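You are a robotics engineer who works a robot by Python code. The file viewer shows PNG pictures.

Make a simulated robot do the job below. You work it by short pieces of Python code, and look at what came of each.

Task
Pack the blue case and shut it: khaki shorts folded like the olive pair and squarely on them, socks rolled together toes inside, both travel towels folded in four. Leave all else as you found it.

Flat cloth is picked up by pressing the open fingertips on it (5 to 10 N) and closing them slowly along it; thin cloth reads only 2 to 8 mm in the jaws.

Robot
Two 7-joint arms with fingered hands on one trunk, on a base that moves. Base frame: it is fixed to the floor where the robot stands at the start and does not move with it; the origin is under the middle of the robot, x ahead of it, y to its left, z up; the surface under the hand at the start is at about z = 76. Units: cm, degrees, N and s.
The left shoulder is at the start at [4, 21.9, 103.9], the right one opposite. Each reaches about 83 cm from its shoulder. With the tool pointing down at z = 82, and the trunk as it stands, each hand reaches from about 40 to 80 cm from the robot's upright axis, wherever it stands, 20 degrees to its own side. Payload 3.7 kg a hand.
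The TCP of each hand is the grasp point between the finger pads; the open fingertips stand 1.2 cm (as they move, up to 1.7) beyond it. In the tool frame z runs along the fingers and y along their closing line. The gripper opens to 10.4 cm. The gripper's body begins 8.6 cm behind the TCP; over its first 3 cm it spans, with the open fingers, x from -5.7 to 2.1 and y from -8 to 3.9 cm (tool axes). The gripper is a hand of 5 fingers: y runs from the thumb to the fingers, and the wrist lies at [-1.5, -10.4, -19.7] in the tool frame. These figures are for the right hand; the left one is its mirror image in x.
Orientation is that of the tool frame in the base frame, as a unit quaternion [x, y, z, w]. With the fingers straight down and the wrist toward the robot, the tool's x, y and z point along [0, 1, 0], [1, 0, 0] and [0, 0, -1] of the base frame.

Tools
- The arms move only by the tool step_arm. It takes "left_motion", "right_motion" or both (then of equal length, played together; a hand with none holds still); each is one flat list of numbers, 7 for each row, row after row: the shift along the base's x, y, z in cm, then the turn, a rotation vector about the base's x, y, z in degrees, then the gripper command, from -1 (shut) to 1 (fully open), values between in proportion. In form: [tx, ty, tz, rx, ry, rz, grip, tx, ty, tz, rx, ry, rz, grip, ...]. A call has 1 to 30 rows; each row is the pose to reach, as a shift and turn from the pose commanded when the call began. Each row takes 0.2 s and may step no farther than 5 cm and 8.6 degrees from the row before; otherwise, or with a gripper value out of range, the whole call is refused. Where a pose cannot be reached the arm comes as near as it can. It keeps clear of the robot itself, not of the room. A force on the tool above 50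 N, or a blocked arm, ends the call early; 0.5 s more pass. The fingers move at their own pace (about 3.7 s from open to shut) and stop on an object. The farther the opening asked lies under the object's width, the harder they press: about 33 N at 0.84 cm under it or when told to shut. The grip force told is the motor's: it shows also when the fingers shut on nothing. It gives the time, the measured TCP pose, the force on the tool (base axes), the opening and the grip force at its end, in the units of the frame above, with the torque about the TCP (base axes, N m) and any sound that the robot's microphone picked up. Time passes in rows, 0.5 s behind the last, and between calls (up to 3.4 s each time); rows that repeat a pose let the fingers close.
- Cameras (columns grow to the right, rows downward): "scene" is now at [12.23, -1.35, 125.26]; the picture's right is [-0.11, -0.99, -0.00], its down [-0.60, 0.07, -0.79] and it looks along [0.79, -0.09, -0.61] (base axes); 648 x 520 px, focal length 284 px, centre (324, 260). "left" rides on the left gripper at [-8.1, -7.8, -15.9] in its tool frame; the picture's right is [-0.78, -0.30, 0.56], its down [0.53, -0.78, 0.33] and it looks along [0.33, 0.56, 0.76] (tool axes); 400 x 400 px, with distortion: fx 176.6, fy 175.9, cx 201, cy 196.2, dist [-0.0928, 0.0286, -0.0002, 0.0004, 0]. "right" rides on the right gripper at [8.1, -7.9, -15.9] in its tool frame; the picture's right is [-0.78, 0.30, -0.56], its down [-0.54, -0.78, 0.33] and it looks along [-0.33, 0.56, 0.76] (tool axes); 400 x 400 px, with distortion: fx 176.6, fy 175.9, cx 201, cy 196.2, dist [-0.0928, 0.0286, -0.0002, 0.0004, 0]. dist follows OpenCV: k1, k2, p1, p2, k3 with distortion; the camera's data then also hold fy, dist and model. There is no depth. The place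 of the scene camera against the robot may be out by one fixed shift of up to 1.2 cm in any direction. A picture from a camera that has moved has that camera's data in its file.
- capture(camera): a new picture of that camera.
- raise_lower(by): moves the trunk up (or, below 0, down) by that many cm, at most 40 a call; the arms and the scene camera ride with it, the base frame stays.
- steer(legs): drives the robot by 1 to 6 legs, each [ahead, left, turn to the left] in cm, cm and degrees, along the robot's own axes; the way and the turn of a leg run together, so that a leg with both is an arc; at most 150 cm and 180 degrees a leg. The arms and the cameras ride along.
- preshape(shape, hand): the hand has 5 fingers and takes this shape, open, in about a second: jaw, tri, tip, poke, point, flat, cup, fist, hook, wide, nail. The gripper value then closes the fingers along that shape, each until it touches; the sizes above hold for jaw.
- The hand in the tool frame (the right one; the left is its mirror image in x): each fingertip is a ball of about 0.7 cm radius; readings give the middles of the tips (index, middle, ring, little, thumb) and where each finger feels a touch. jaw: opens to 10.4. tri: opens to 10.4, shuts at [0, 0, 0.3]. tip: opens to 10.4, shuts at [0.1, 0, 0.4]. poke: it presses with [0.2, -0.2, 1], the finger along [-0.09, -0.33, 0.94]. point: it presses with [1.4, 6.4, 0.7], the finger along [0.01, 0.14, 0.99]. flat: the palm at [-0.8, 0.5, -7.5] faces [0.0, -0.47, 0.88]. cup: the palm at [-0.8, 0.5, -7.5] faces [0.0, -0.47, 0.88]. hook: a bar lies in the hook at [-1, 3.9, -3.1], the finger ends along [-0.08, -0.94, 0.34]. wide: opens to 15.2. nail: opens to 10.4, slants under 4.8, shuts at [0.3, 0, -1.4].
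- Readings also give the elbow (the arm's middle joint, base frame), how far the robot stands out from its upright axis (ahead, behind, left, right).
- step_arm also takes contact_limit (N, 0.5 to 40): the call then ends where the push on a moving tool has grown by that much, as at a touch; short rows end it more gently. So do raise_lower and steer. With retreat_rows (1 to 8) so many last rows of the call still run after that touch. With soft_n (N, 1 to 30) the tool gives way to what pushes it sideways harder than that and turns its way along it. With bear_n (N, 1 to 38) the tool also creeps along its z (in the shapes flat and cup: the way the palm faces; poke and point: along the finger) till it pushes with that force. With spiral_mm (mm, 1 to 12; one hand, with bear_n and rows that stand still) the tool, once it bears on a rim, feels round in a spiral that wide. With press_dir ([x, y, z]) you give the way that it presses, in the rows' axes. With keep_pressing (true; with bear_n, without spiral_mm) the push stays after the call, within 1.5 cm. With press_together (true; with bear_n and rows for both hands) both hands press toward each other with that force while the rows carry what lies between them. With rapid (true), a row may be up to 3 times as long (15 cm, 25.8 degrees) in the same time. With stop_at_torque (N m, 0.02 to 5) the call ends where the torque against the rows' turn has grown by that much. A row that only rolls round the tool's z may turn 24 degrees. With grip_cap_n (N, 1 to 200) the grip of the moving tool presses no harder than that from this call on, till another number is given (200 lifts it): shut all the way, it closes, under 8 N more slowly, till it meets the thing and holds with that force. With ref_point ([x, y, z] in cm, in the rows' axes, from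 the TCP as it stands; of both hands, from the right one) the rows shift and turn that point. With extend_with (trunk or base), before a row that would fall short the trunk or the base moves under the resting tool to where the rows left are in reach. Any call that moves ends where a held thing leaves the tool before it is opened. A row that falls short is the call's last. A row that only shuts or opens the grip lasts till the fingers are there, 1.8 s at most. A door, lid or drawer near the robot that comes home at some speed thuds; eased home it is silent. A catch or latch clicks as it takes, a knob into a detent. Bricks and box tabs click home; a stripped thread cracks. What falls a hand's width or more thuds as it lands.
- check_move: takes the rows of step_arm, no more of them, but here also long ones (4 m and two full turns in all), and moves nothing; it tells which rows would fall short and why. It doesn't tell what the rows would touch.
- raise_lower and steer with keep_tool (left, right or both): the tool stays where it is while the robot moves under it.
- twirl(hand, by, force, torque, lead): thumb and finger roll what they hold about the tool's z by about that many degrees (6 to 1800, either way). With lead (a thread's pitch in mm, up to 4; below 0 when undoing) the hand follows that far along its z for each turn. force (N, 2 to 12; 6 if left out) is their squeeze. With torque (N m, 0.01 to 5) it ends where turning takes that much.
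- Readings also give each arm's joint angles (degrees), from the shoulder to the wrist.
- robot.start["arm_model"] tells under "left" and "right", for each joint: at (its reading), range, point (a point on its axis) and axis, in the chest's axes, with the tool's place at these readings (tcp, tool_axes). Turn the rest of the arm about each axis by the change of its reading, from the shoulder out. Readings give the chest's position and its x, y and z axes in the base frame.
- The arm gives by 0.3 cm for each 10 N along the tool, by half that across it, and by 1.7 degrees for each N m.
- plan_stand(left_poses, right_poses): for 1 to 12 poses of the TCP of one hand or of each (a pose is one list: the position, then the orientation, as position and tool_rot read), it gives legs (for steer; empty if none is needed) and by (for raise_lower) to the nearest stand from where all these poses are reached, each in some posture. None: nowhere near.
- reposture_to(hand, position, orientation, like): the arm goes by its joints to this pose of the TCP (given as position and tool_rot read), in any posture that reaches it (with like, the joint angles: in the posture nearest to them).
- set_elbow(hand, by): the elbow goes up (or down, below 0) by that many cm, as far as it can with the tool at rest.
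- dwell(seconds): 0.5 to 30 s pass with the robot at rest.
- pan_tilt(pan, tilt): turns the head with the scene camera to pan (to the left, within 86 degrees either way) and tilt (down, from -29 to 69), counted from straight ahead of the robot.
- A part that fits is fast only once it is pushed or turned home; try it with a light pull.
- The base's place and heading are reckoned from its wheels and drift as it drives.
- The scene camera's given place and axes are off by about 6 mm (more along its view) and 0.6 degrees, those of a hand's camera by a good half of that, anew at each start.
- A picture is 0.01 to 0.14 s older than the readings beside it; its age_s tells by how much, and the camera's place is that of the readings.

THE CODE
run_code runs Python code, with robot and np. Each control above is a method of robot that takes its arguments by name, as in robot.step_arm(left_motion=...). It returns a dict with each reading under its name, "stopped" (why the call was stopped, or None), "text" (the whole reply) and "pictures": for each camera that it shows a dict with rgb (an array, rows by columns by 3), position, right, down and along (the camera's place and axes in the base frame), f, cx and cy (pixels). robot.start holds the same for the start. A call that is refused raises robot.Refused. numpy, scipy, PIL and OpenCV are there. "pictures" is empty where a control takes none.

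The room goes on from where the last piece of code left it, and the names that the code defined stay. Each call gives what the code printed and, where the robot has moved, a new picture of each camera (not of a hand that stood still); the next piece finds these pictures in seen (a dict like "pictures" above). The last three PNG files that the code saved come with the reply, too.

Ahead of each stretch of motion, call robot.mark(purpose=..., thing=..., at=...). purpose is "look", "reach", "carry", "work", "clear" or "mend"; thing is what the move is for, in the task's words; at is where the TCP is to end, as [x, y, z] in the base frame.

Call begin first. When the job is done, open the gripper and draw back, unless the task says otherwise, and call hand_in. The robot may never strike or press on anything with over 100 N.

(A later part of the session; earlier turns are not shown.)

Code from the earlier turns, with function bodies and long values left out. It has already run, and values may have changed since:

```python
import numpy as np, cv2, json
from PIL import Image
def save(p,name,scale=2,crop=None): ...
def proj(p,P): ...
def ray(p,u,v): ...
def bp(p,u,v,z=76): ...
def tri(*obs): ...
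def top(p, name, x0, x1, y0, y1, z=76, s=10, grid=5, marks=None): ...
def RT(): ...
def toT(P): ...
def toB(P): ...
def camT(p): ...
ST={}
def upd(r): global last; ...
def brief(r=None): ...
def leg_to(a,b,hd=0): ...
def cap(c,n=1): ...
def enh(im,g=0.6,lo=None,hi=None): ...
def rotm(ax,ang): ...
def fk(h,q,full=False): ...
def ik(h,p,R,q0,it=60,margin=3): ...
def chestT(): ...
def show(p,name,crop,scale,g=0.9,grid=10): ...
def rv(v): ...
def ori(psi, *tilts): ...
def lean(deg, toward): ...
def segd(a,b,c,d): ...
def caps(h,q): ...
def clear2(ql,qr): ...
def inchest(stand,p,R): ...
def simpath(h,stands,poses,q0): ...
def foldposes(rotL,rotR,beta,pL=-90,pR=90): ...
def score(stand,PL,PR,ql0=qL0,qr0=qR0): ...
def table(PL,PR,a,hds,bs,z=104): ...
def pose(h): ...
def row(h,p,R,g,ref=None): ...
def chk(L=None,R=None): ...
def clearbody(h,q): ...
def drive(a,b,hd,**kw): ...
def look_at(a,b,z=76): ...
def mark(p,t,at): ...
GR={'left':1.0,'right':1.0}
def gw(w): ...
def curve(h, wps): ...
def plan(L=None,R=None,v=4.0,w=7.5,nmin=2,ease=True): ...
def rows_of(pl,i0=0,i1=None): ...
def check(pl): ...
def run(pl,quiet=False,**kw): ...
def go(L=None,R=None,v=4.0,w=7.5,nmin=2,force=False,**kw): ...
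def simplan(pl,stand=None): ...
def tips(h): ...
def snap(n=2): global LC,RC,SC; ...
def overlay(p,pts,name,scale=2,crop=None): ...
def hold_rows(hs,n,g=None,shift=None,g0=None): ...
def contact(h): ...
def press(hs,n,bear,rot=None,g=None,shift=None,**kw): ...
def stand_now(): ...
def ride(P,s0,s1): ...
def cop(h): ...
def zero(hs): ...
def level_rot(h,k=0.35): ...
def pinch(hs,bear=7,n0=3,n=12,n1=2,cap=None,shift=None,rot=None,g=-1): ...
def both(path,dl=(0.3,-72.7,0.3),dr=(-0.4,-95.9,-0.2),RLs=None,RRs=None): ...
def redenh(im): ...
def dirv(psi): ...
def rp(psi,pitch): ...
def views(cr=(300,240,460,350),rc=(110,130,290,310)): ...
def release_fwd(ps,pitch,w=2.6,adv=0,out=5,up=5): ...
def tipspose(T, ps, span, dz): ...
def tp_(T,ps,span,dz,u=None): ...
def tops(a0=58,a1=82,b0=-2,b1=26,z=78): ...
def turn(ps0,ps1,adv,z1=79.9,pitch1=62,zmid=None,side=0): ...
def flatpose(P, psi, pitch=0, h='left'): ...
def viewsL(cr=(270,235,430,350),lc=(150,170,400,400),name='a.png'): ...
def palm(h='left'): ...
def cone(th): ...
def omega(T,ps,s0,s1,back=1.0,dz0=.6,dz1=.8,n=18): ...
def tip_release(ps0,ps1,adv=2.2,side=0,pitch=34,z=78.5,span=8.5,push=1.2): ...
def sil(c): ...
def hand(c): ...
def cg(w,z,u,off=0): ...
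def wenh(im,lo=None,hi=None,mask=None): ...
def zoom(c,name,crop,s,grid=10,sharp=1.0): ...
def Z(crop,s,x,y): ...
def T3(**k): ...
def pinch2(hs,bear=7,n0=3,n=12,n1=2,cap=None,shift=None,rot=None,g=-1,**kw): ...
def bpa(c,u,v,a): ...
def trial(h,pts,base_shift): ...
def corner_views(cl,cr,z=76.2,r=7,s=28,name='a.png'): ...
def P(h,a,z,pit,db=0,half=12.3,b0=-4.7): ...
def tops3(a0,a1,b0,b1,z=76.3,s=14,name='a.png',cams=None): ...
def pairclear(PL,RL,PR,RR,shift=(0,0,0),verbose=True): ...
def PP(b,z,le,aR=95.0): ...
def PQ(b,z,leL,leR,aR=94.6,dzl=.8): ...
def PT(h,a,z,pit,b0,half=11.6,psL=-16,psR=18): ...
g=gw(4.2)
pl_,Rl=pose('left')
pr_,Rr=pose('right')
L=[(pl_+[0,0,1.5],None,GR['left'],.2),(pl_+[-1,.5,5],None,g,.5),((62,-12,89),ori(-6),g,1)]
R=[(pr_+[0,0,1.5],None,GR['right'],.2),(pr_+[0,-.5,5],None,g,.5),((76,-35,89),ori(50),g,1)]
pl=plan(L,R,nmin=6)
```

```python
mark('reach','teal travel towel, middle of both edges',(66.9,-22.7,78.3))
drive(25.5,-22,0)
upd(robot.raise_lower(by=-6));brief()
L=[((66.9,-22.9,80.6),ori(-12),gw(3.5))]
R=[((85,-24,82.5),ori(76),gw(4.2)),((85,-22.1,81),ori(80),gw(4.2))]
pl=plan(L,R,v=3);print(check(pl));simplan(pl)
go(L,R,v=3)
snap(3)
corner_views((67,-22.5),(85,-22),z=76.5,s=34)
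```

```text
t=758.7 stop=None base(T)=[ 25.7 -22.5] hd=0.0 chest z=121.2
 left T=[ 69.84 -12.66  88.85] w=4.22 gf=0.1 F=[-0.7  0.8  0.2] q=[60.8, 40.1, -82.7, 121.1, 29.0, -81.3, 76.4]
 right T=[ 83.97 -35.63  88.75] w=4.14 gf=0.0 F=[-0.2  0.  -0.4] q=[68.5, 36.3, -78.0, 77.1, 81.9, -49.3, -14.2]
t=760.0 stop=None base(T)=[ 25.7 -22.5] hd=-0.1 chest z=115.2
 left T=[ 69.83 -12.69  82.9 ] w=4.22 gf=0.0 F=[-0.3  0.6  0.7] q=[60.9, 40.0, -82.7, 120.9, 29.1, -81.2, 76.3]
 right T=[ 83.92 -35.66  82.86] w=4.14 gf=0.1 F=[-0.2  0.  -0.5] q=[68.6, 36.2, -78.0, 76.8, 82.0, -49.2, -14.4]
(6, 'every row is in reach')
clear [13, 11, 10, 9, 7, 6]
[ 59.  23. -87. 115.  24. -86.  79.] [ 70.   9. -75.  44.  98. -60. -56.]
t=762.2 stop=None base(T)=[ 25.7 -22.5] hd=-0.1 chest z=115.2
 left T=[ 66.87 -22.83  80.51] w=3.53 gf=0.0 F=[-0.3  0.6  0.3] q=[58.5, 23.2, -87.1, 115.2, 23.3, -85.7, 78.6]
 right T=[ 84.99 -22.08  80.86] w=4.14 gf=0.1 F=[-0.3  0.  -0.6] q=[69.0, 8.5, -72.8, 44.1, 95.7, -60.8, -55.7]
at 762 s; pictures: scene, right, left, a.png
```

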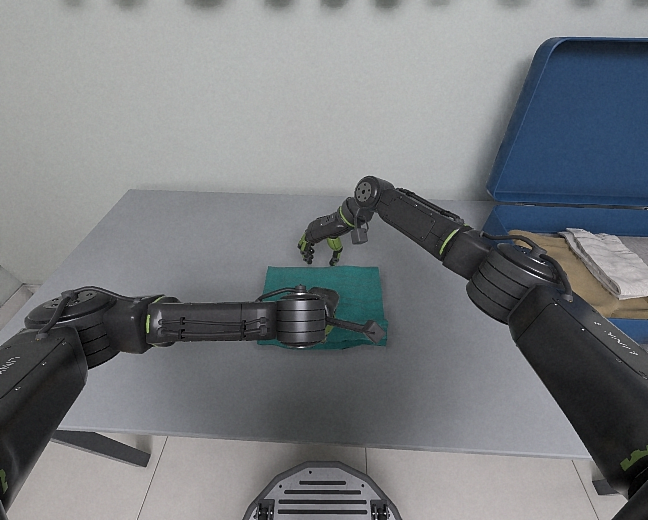

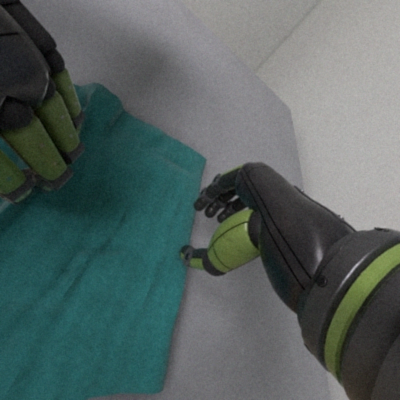

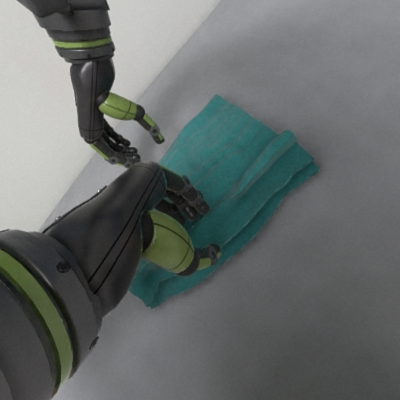

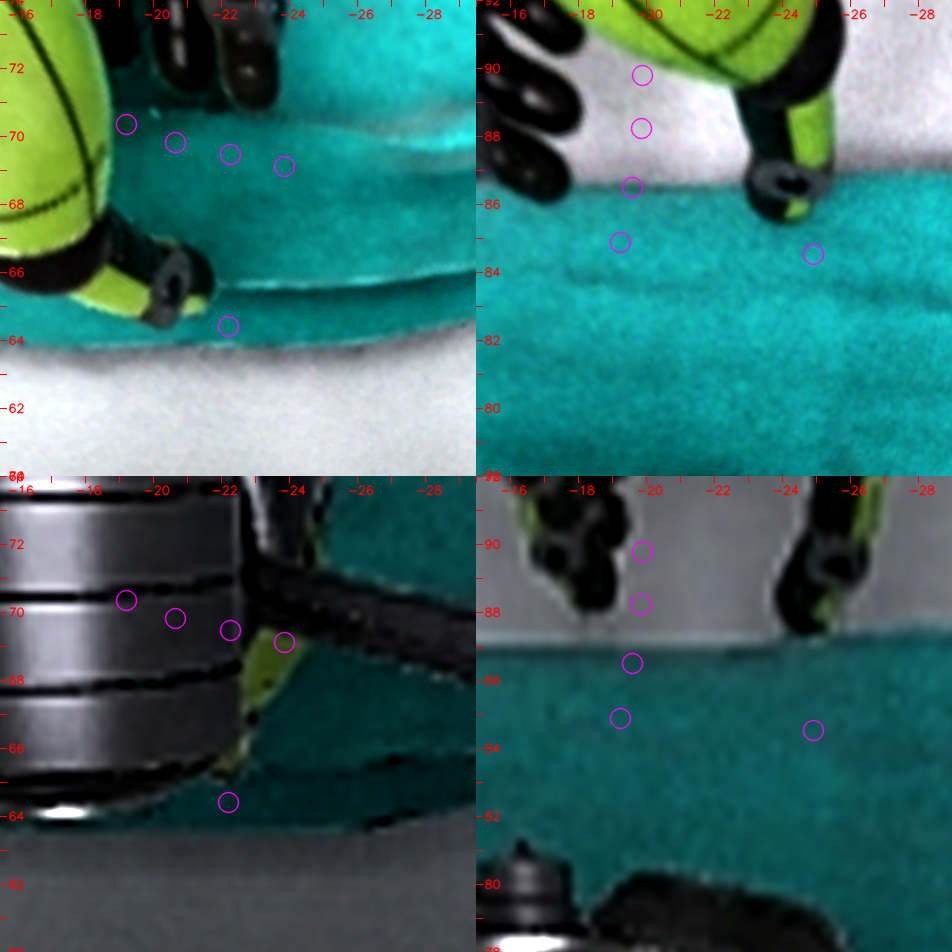

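```python
go([((67.2,-22.9,78.6),None,None)],None,v=1.5)
zero(['left'])
press(['left'],5,7)
print(cop('left'))
snap(2);A=zoom(LC,None,(150,170,270,300),5,grid=0)
c_,f_=cop('left');tl=-0.35*np.clip(c_,-3.3,3.3)-1.5
pinch2(['left'],bear=8,n0=3,n=11,n1=2,cap=22,rot={'left':lean(tl,-12)})
snap(3);B=zoom(LC,None,(150,170,270,300),5,grid=0)
Image.fromarray(np.hstack([A,B])).save('b.png')
corner_views((67,-22.5),(84,-22),z=76.5,s=34)
```

```text
t=763.7 stop=None base(T)=[ 25.7 -22.5] hd=-0.1 chest z=115.2
 left T=[ 67.29 -23.03  78.71] w=3.53 gf=0.1 F=[-0.6  0.6  0.6] q=[56.9, 22.8, -87.9, 112.4, 21.4, -83.2, 78.4]
 right T=[ 84.99 -22.1   80.86] w=4.14 gf=0.1 F=[-0.1  0.1 -0.5] q=[69.0, 8.5, -72.8, 44.1, 95.7, -60.8, -55.7]
t=764.9 stop=None base(T)=[ 25.7 -22.5] hd=0.0 chest z=115.2
 left T=[ 67.31 -23.02  78.03] w=3.57 gf=0.0 F=[-1.   1.5  5.6] q=[56.1, 22.7, -88.3, 111.6, 20.2, -82.3, 78.5]
 right T=[ 84.96 -22.08  80.87] w=4.14 gf=0.0 F=[-0.2  0.  -0.5] q=[69.0, 8.4, -72.8, 44.0, 95.8, -60.8, -55.8]
left F=[-1.   1.5  5.6] centre(a,b)=(2.1,-1.4) []
(np.float64(1.4506050603762772), np.float64(5.002522907104326))
t=768.8 stop=None base(T)=[ 25.7 -22.5] hd=-0.1 chest z=115.2
 left T=[ 67.37 -23.11  77.93] w=0.91 gf=21.4 F=[0.5 1.3 9.3] q=[55.4, 23.0, -88.9, 112.3, 17.0, -82.0, 79.4]
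 right T=[ 84.96 -22.12  80.88] w=4.14 gf=0.0 F=[-0.2  0.  -0.3] q=[69.0, 8.4, -72.8, 43.9, 95.8, -60.8, -55.8]
left [[-0.48, 1.15, 0.44], [1.13, 1.15, 0.31], [2.8, 0.64, 0.16], [4.32, 0.83, -1.26], [-0.2, -0.68, 0.1]] [0.7 8.7]
at 769 s; pictures: scene, left, b.png, a.png
```

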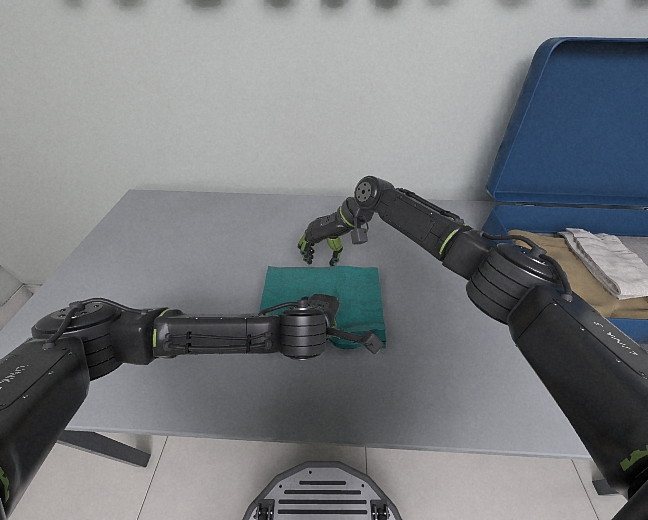

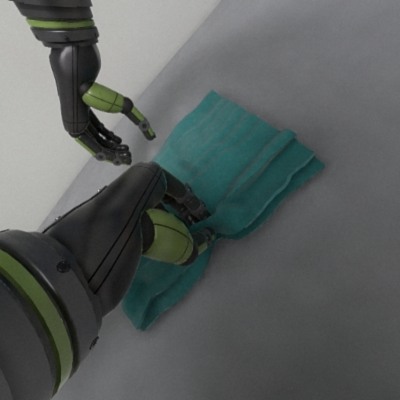

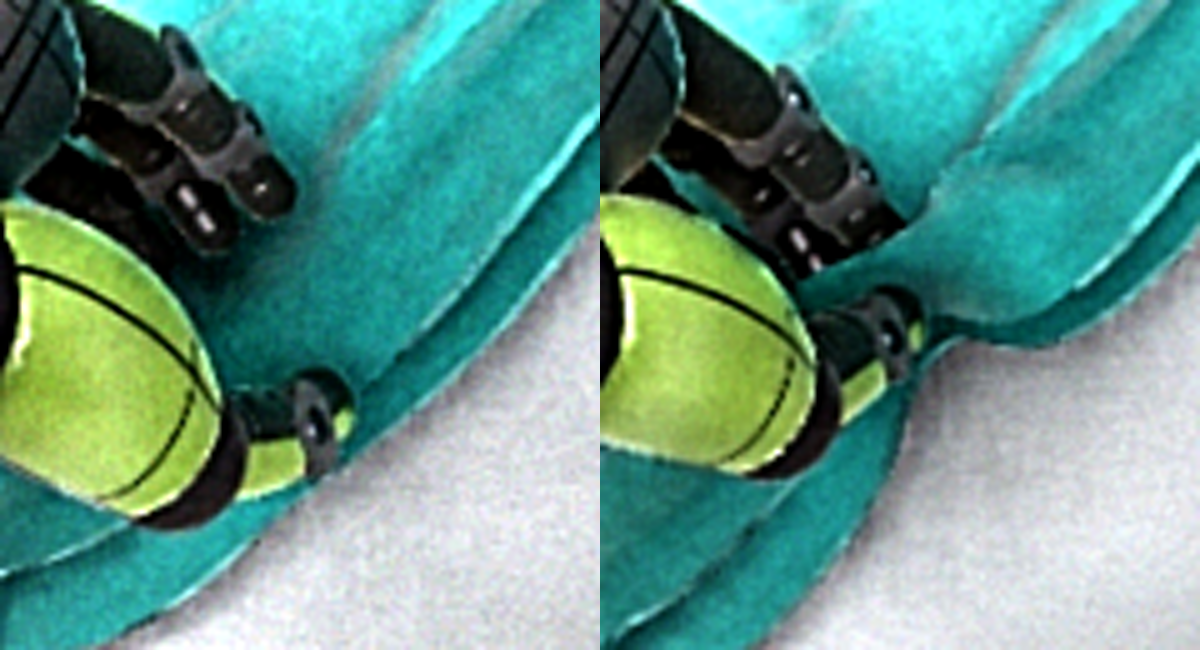

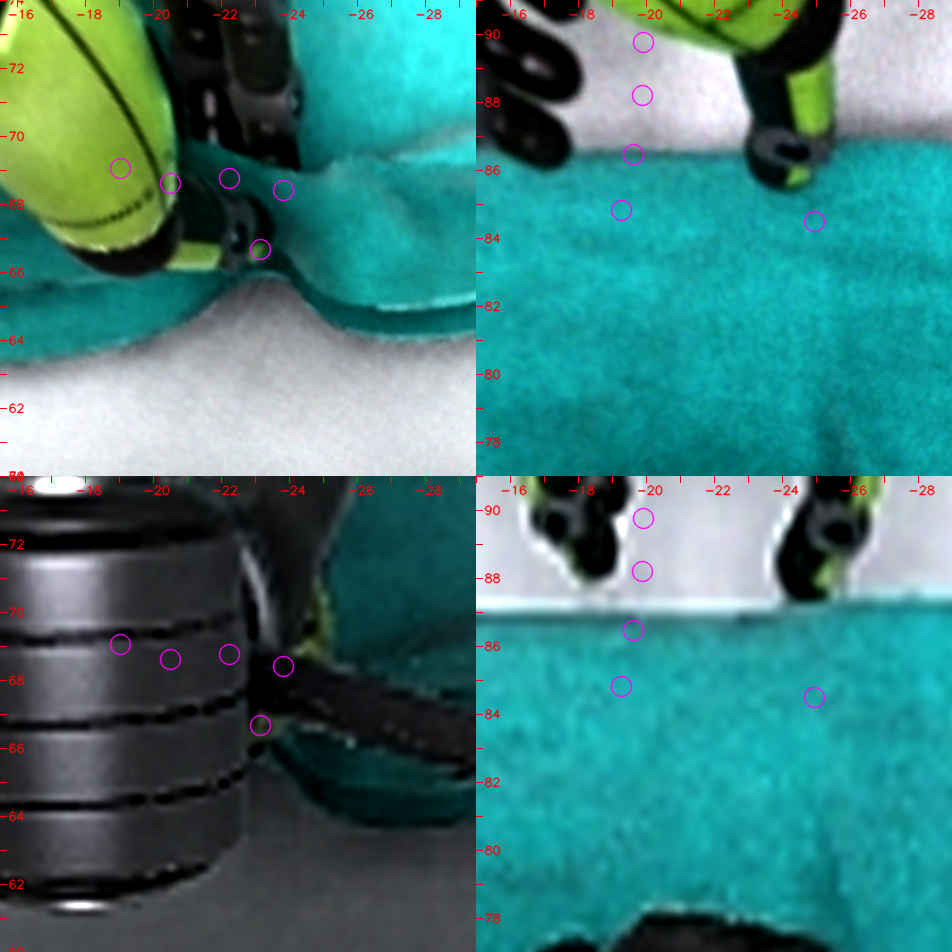

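```python
mark('reach','teal travel towel, middle of the folded edge',(84.6,-22.2,77.2))
go(None,[((84.6,-22.2,77.8),None,None)],v=1.5)
zero(['right'])
press(['right'],5,7)
c_,f_=cop('right');print(c_,f_);tl=-0.35*np.clip(c_,-3.3,3.3)-1.0
pinch2(['right'],bear=8,n0=3,n=11,n1=2,cap=22,rot={'right':lean(tl,80)})
snap(3);zoom(RC,'a.png',(100,120,280,330),4.5,grid=0)
zoom(SC,'b.png',(250,220,400,360),6,grid=0)
```

```text
t=769.9 stop=None base(T)=[ 25.7 -22.5] hd=-0.1 chest z=115.2
 left T=[ 67.37 -23.11  77.97] w=0.76 gf=21.9 F=[0.6 0.1 8.3] q=[55.4, 23.0, -88.9, 112.4, 17.1, -82.0, 79.3]
 right T=[ 84.61 -22.2   77.8 ] w=4.14 gf=0.0 F=[-0.3 -0.1 -0.3] q=[66.2, 7.1, -72.2, 40.8, 95.3, -59.0, -59.2]
t=771.4 stop=None base(T)=[ 25.7 -22.5] hd=-0.1 chest z=115.2
 left T=[ 67.34 -23.12  77.97] w=0.76 gf=21.9 F=[ 0.5 -0.   8.2] q=[55.4, 23.0, -88.9, 112.2, 17.2, -81.9, 79.3]
 right T=[ 84.65 -22.21  77.21] w=4.22 gf=0.1 F=[-1.2 -0.6  6.5] q=[65.8, 6.1, -71.8, 38.7, 95.4, -58.9, -60.9]
right F=[-1.2 -0.6  6.5] centre(a,b)=(-0.0,-1.5) []
-1.875451028412896 6.79432770210136
t=775.8 stop=None base(T)=[ 25.7 -22.5] hd=0.0 chest z=115.2
 left T=[ 67.35 -23.11  78.01] w=0.49 gf=22.1 F=[ 0.8 -0.2  8.5] q=[55.4, 23.0, -88.9, 112.2, 17.2, -81.8, 79.3]
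 right T=[ 84.64 -21.96  77.13] w=1.06 gf=21.8 F=[-1.7  0.8  8.9] q=[65.4, 6.0, -71.1, 38.2, 95.9, -58.6, -61.8]
right [[0.59, 1.33, 0.41], [-1.17, 1.45, 0.43], [-2.78, 0.9, -0.02], [-4.33, 1.04, -1.22], [-0.02, -0.58, 0.07]] [0.6 9.2]
at 776 s; pictures: scene, right, left, a.png, b.png
```

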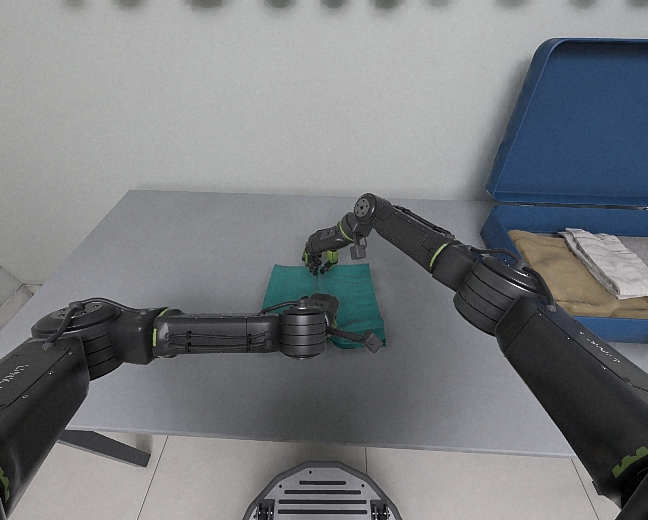

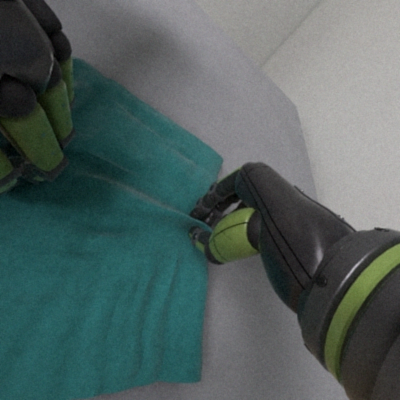

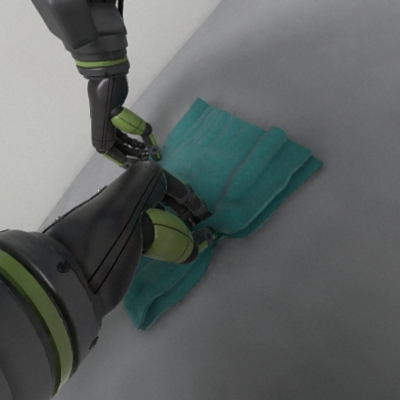

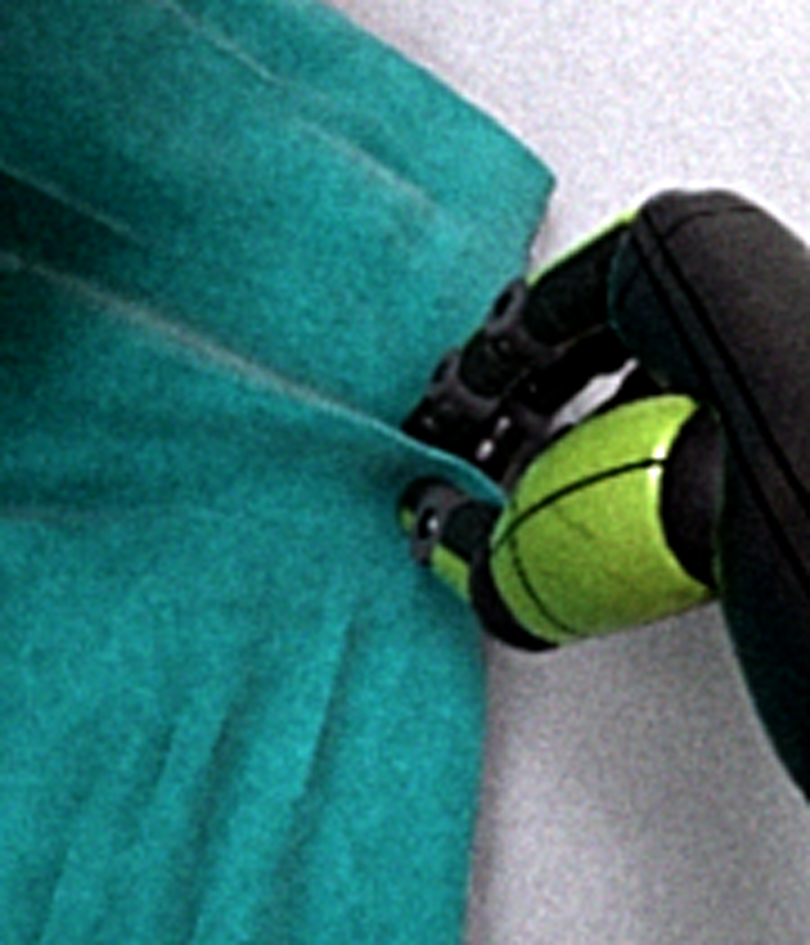

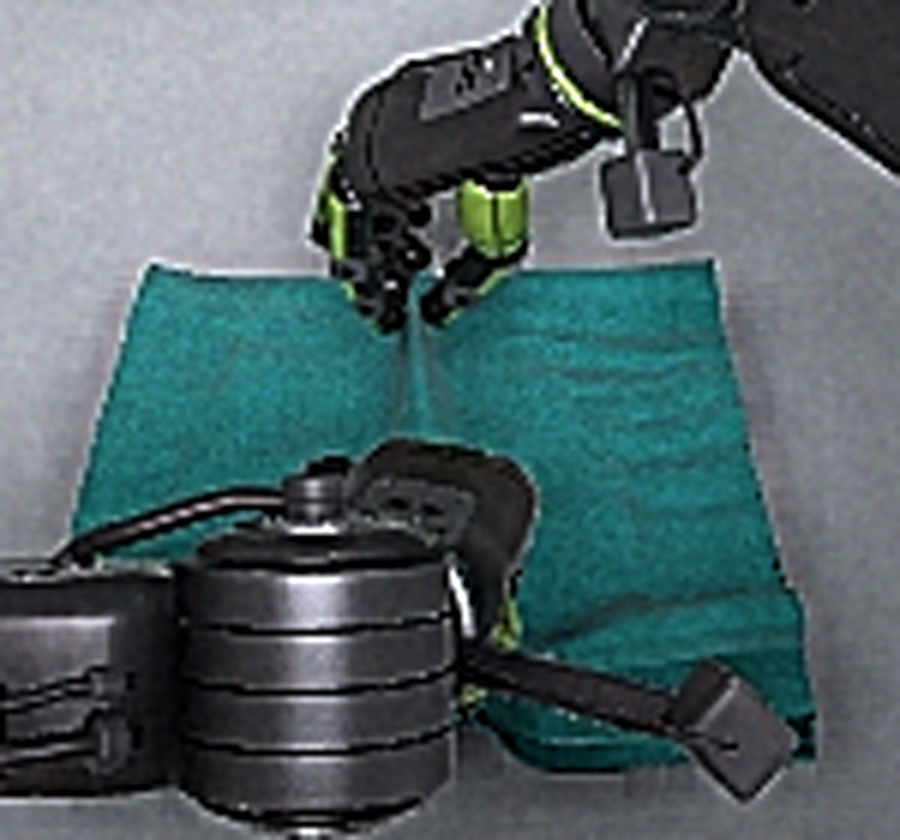

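```python
pl_,Rl=pose('left');pr_,Rr=pose('right')
mark('work','teal travel towel: second fold',pr_+[2,0,20])
L=[(pl_+[.3,.2,6],None,None),(pl_+[2,.5,20],None,None)];R=[(pr_+[0.3,0,6],None,None),(pr_+[2,0,20],None,None)]
pl=plan(L,R,v=3);print(check(pl));simplan(pl)
go(L,R,v=3)
snap(2)
zoom(RC,'a.png',(0,100,280,400),3,grid=0)
zoom(LC,'b.png',(110,120,330,340),4,grid=0)
```

```text
(8, 'every row is in reach')
clear [5, 5, 5, 5, 5, 5, 5, 5]
[  75.   21.  -71.  119.   44. -100.   72.] [ 84.   8. -68.  44.  99. -74. -49.]
t=778.1 stop=None base(T)=[ 25.7 -22.5] hd=-0.1 chest z=115.1
 left T=[ 69.24 -22.52  97.59] w=0.49 gf=21.8 F=[-0.3  0.7 -0.2] q=[74.7, 20.9, -70.5, 119.9, 44.3, -101.0, 73.1]
 right T=[ 86.69 -22.22  96.6 ] w=0.57 gf=22.2 F=[-0.6  0.  -0.9] q=[82.9, 8.9, -67.7, 46.1, 97.1, -74.0, -47.3]
  ! left off by 0.4 cm 0.7 deg
  ! right off by 0.6 cm 0.7 deg
at 780 s; pictures: scene, right, left, a.png, b.png
```

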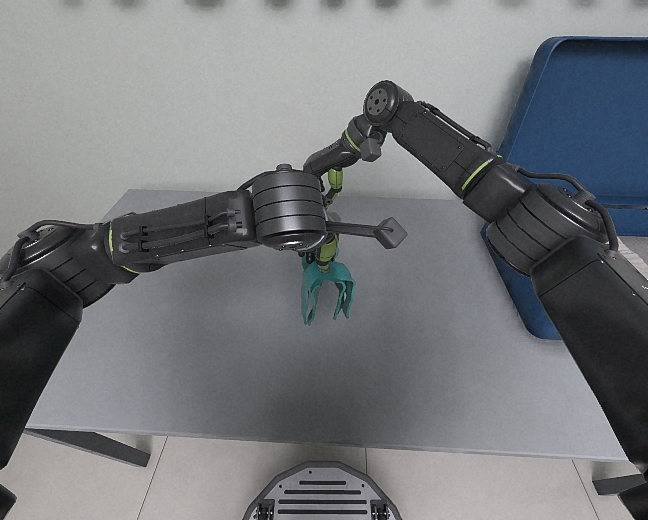

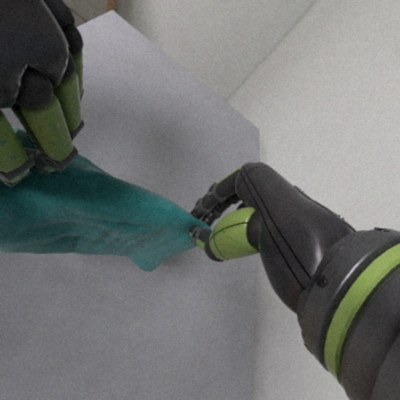

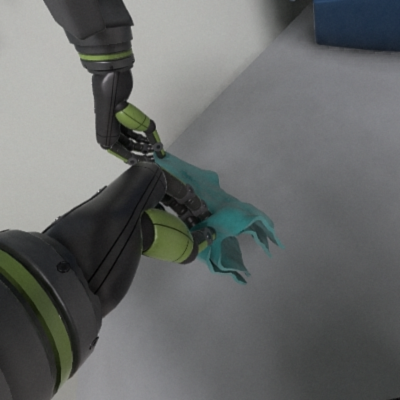

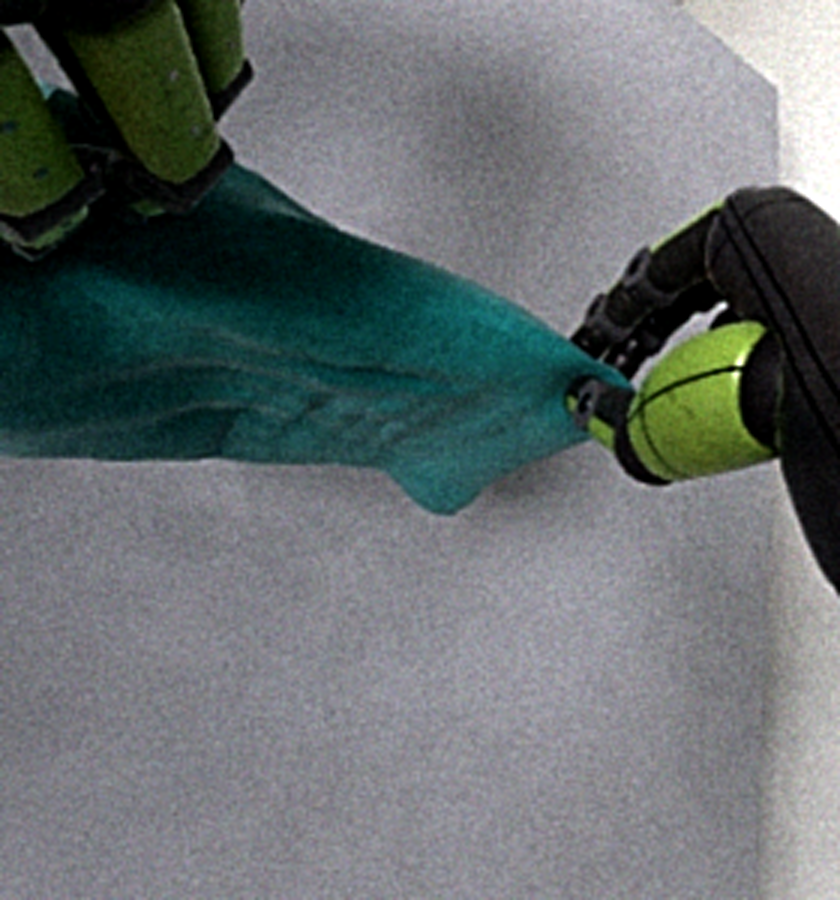

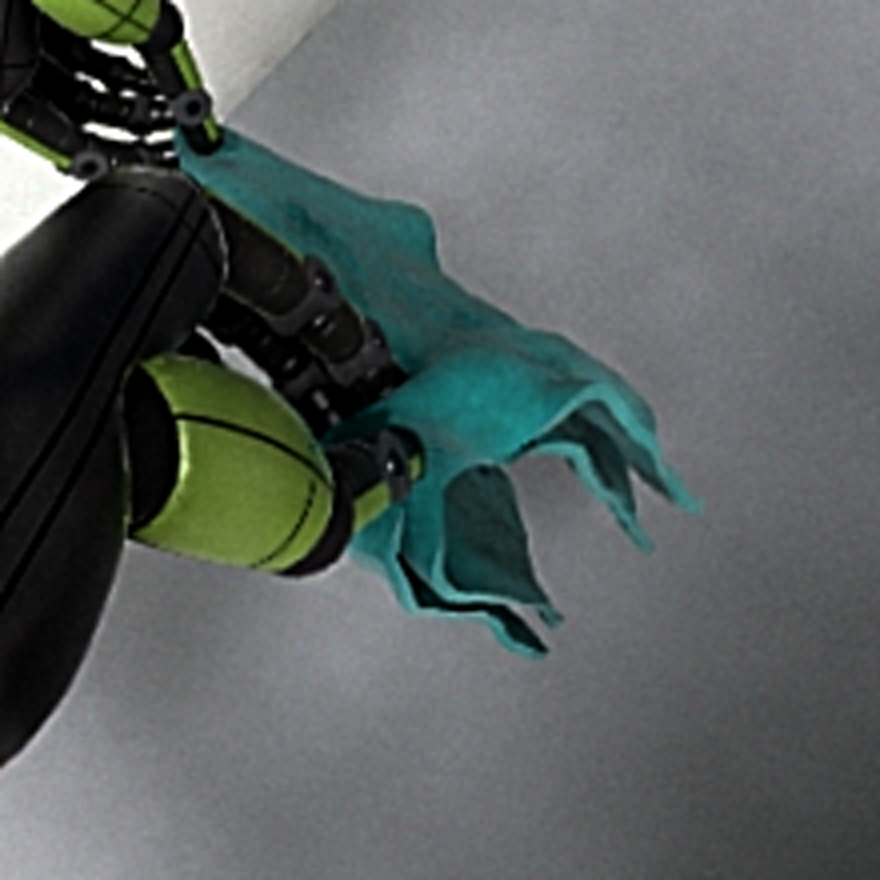

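```python
print(tri((SC,305,325),(LC,246.5,284)),tri((SC,349,318),(LC,285,247)),tri((SC,335,319),(LC,273,257)))
pl_,Rl=pose('left');pr_,Rr=pose('right')
mark('carry','teal travel towel',(96,-84,104))
go([(pl_+[-.7,0,1.5],None,None)],[(pr_+[0.2,0,1.5],None,None)],v=1.5)
upd(robot.raise_lower(by=6));brief()
drive(34.5,-86,0)
look_at(85,-88)
snap(3)
ims=[top(c,None,62,110,-126,-60,z=84.5,s=10) for c in (SC,LC)]
Image.fromarray(np.hstack(ims)).save('a.png')
```

```text
(array([ 64.6057729 , -18.85587901,  84.87233018]), [[0.5, 0.5], [-0.9, -0.1]]) (array([ 64.86447201, -27.21256412,  87.22836815]), [[-0.0, 0.0], [0.0, 0.0]]) (array([ 65.11621214, -24.77124682,  86.23280262]), [[0.9, 0.5], [-1.5, 0.2]])
t=781.1 stop=None base(T)=[ 25.7 -22.5] hd=-0.1 chest z=115.1
 left T=[ 68.66 -22.41  99.15] w=0.46 gf=21.9 F=[2.6 1.  0.3] q=[76.1, 20.5, -68.9, 120.9, 46.2, -103.1, 73.5]
 right T=[ 86.79 -22.21  98.14] w=0.57 gf=21.9 F=[-3.2 -0.1 -1.1] q=[84.5, 8.3, -67.0, 44.9, 97.4, -75.6, -47.2]
t=782.8 stop=None base(T)=[ 25.7 -22.5] hd=-0.1 chest z=121.2
 left T=[ 68.64 -22.4  105.05] w=0.42 gf=22.0 F=[2.4 0.6 0. ] q=[76.1, 20.5, -69.3, 121.1, 46.1, -103.0, 73.8]
 right T=[ 86.81 -22.21 104.04] w=0.57 gf=21.9 F=[-3.3  0.1 -0.9] q=[84.7, 8.9, -68.5, 45.7, 98.6, -74.7, -47.2]
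t=786.9 stop=None base(T)=[ 33.8 -87.2] hd=-0.7 chest z=121.2
 left T=[ 76.95 -87.9  105.11] w=0.42 gf=22.1 F=[2.8 0.2 0.3] q=[76.1, 20.6, -69.3, 121.2, 46.1, -103.1, 73.8]
 right T=[ 95.13 -87.82 104.11] w=0.53 gf=21.8 F=[-3.4 -0.  -1.1] q=[84.8, 8.7, -68.5, 45.6, 98.6, -74.7, -47.1]
at 791 s; pictures: scene, right, left, a.png
```

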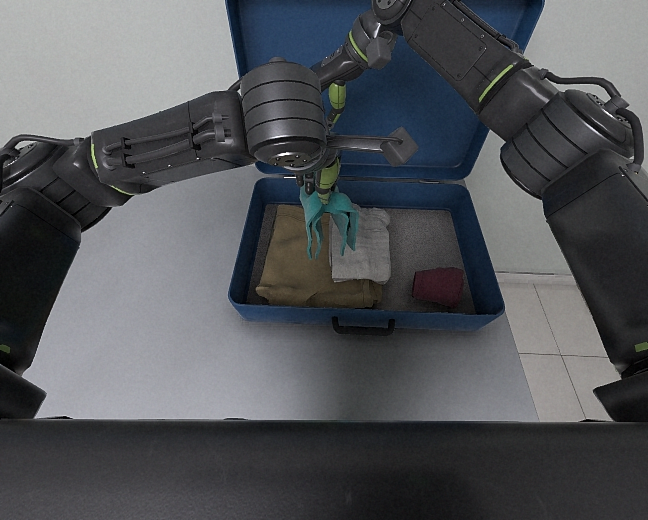

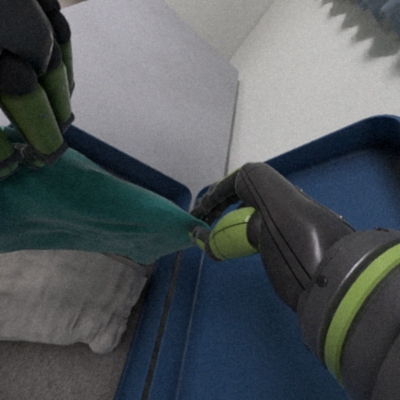

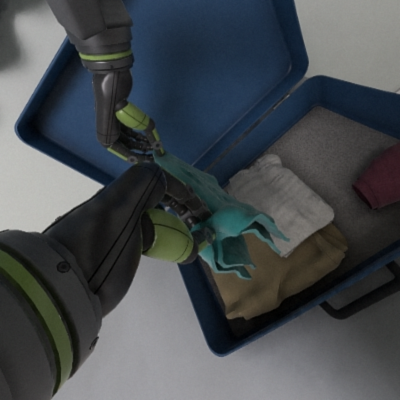

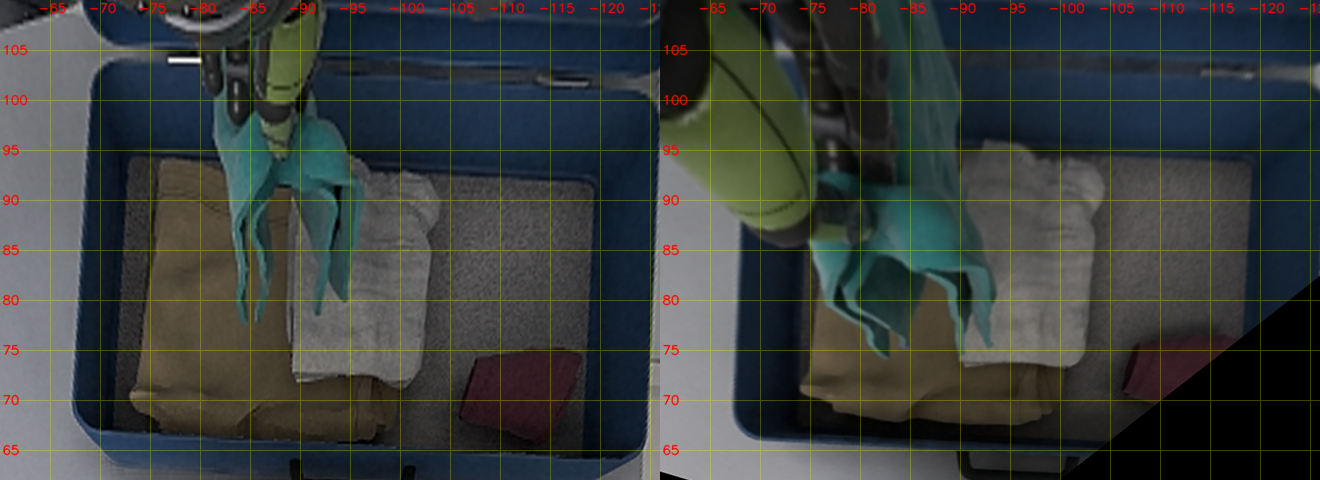

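```python
pl_,Rl=pose('left');pr_,Rr=pose('right')
def PZ(b,z,leL,leR=0,aL=77.0,dzr=-.6):
    return ((aL,b+.3,z),rv(lean(leL,90))@Rl,None),((aL+17.8,b-.4,z+dzr),rv(lean(leR,90))@Rr,None)
way=[(-94,101,4),(-97.5,97,8),(-96.5,94.6,10),(-93,93.6,13),(-84,92.3,26),(-79.5,90.3,38),(-76,87.7,50)]
for dz in (0,-4,-7):
  print(dz)
  for w in way:
    l,r=PZ(*w);print(w,*pairclear(l[0],l[1],r[0],r[1],shift=(0,0,dz)))
L=[PZ(*w)[0] for w in way];R=[PZ(*w)[1] for w in way]
pl=plan(L,R,v=2.6);print(check(pl))
```

```text
0
(-94, 101, 4) [(7.3, 2, 4), (8.9, 4, 0), (9.0, 4, 1)] 0.0 0.0 [ 72.  13. -75. 114.  38. -98.  78.] [ 80.  18. -68.  51. 100. -75. -52.]
(-97.5, 97, 8) [(7.8, 2, 4), (8.4, 4, 0), (8.6, 4, 1)] 0.0 0.0 [ 67.   9. -79. 110.  31. -91.  81.] [ 76.  22. -67.  51. 100. -73. -58.]
(-96.5, 94.6, 10) [(8.0, 2, 4), (9.3, 4, 1), (9.4, 4, 0)] 0.0 0.0 [ 63.  13. -80. 111.  27. -87.  82.] [ 74.  20. -68.  50.  99. -71. -59.]
(-93, 93.6, 13) [(8.3, 2, 4), (10.3, 3, 4), (11.0, 2, 2)] 0.0 0.0 [ 60.  21. -78. 117.  26. -82.  81.] [ 73.  16. -69.  48.  98. -69. -57.]
(-84, 92.3, 26) [(9.9, 2, 4), (11.5, 2, 2), (11.8, 3, 3)] 0.0 0.0 [ 47.  45. -69. 125.  26. -58.  78.] [ 74.   3. -71.  38.  96. -64. -55.]
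(-79.5, 90.3, 38) [(11.3, 2, 4), (11.8, 3, 3), (12.0, 2, 2)] 0.0 0.0 [ 36.  57. -65. 122.  28. -32.  78.] [ 74.  -8. -70.  22.  97. -62. -61.]
(-76, 87.7, 50) [(10.8, 3, 3), (11.3, 2, 2), (11.4, 2, 3)] 0.0 2.3 [ 30.  62. -65. 112.  30.  -7.  79.] [ 75. -20. -68.   5.  98. -58. -71.]
-4
(-94, 101, 4) [(7.3, 2, 4), (8.8, 4, 0), (9.0, 4, 1)] 0.0 0.0 [  76.   11.  -71.  114.   43. -101.   77.] [ 83.  18. -67.  51. 100. -78. -50.]
(-97.5, 97, 8) [(7.8, 2, 4), (8.2, 4, 0), (8.7, 4, 1)] 0.0 0.0 [ 71.   8. -75. 111.  35. -95.  80.] [ 79.  22. -67.  52. 101. -76. -55.]
(-96.5, 94.6, 10) [(8.0, 2, 4), (9.3, 4, 0), (9.5, 4, 1)] 0.0 0.0 [ 67.  12. -76. 113.  32. -91.  81.] [ 77.  21. -67.  52. 100. -74. -56.]
(-93, 93.6, 13) [(8.3, 2, 4), (10.3, 3, 4), (11.0, 2, 2)] 0.0 0.0 [ 64.  20. -75. 119.  31. -87.  80.] [ 77.  17. -68.  50.  99. -71. -54.]
(-84, 92.3, 26) [(9.9, 2, 4), (11.5, 2, 2), (11.8, 3, 3)] 0.0 0.0 [ 51.  45. -66. 128.  32. -63.  77.] [ 77.   4. -71.  41.  96. -67. -51.]
(-79.5, 90.3, 38) [(11.3, 2, 4), (11.8, 3, 3), (12.0, 2, 2)] 0.0 0.0 [ 39.  58. -61. 126.  34. -38.  76.] [ 77.  -5. -71.  30.  96. -64. -54.]
(-76, 87.7, 50) [(11.6, 3, 3), (12.4, 2, 2), (12.6, 2, 4)] 0.0 0.8 [ 33.  65. -63. 118.  38. -11.  75.] [ 78. -18. -69.   8.  98. -62. -66.]
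-7
(-94, 101, 4) [(7.3, 2, 4), (8.8, 4, 0), (9.0, 4, 1)] 0.0 0.0 [  79.   10.  -68.  113.   46. -103.   77.] [ 86.  18. -66.  50. 101. -80. -49.]
(-97.5, 97, 8) [(7.8, 2, 4), (8.2, 4, 0), (8.8, 4, 1)] 0.0 0.0 [ 74.   8. -72. 111.  39. -97.  80.] [ 82.  22. -66.  52. 101. -79. -54.]
(-96.5, 94.6, 10) [(8.0, 2, 4), (9.2, 4, 0), (9.7, 4, 1)] 0.0 0.0 [ 70.  11. -74. 113.  36. -94.  81.] [ 80.  21. -67.  52. 100. -76. -54.]
(-93, 93.6, 13) [(8.3, 2, 4), (10.3, 3, 4), (11.0, 2, 2)] 0.0 0.0 [ 67.  19. -72. 119.  35. -90.  80.] [ 79.  17. -68.  51.  99. -74. -52.]
(-84, 92.3, 26) [(9.9, 2, 4), (11.5, 2, 2), (11.8, 3, 3)] 0.0 0.0 [ 53.  44. -63. 130.  37. -68.  76.] [ 80.   5. -70.  43.  97. -69. -49.]
(-79.5, 90.3, 38) [(11.3, 2, 4), (11.8, 3, 3), (12.0, 2, 2)] 0.0 0.0 [ 42.  58. -58. 129.  39. -42.  75.] [ 80.  -4. -71.  33.  96. -66. -51.]
(-76, 87.7, 50) [(11.8, 3, 3), (12.6, 2, 2), (12.8, 2, 3)] 0.0 0.0 [ 34.  67. -61. 121.  44. -15.  72.] [ 80. -16. -69.  12.  98. -65. -61.]
(17, 'right hand would fall short: row 16, 17 (row 16: the arm is stretched; short by 1.7 cm and 0.0 degrees; the last pose is in reach with the trunk moved by -10.0 cm; with extend_with the robot looks for a place from which the rows are in reach)')
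at 791 s; pictures: scene
```

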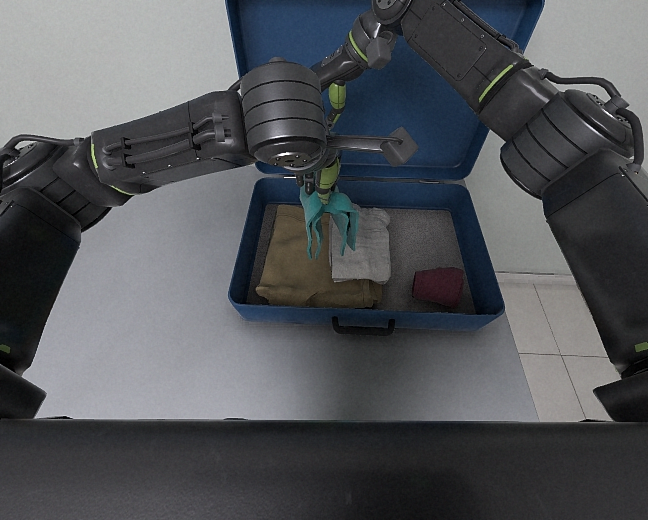

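```python
def PZ(b,z,leL,le2=0,aL=77.0,dzr=-.6):
    return ((aL,b+.3,z),rv(lean(leL,90))@Rl,None),((aL+17.8,b-.4,z+dzr),rv(lean(le2,180))@rv([0,0,-le2*.5])@Rr,None)
way=[(-94,101,4,0),(-97.5,97,8,0),(-96.5,94.6,10,1),(-93,93.6,13,3),(-84,92.3,26,9),(-79.5,90.3,38,13),(-76.3,88,48,16)]
L=[PZ(*w)[0] for w in way];R=[PZ(*w)[1] for w in way]
pl=plan(L,R,v=2.6);print(check(pl));simplan(pl)
mark('carry','teal travel towel',(77,-76,88))
go(L,R,v=2.6)
snap(3)
top(SC,'a.png',62,108,-112,-62,z=82,s=18)
zoom(LC,'b.png',(130,100,330,320),4)
zoom(RC,'c.png',(0,130,260,400),3.3)
```

```text
(17, 'every row is in reach')
clear [6, 6, 7, 7, 7, 8, 8, 9, 8, 9, 9, 9, 9, 8, 8, 8, 7]
[ 34.  62. -69. 114.  22.  -9.  88.] [ 68.   2. -80.  53.  73. -40. -30.]
t=794.7 stop=None base(T)=[ 33.9 -87.2] hd=-0.4 chest z=121.2
 left T=[ 76.98 -75.86  88.05] w=0.27 gf=21.7 F=[3.  0.7 0.4] q=[32.6, 62.2, -67.8, 113.9, 23.3, -9.9, 85.9]
 right T=[ 94.67 -76.5   87.41] w=0.53 gf=21.8 F=[-4.1 -0.2 -0.8] q=[67.7, 1.3, -78.9, 52.8, 71.8, -40.3, -29.9]
at 795 s; pictures: scene, right, left, a.png, b.png, c.png
```

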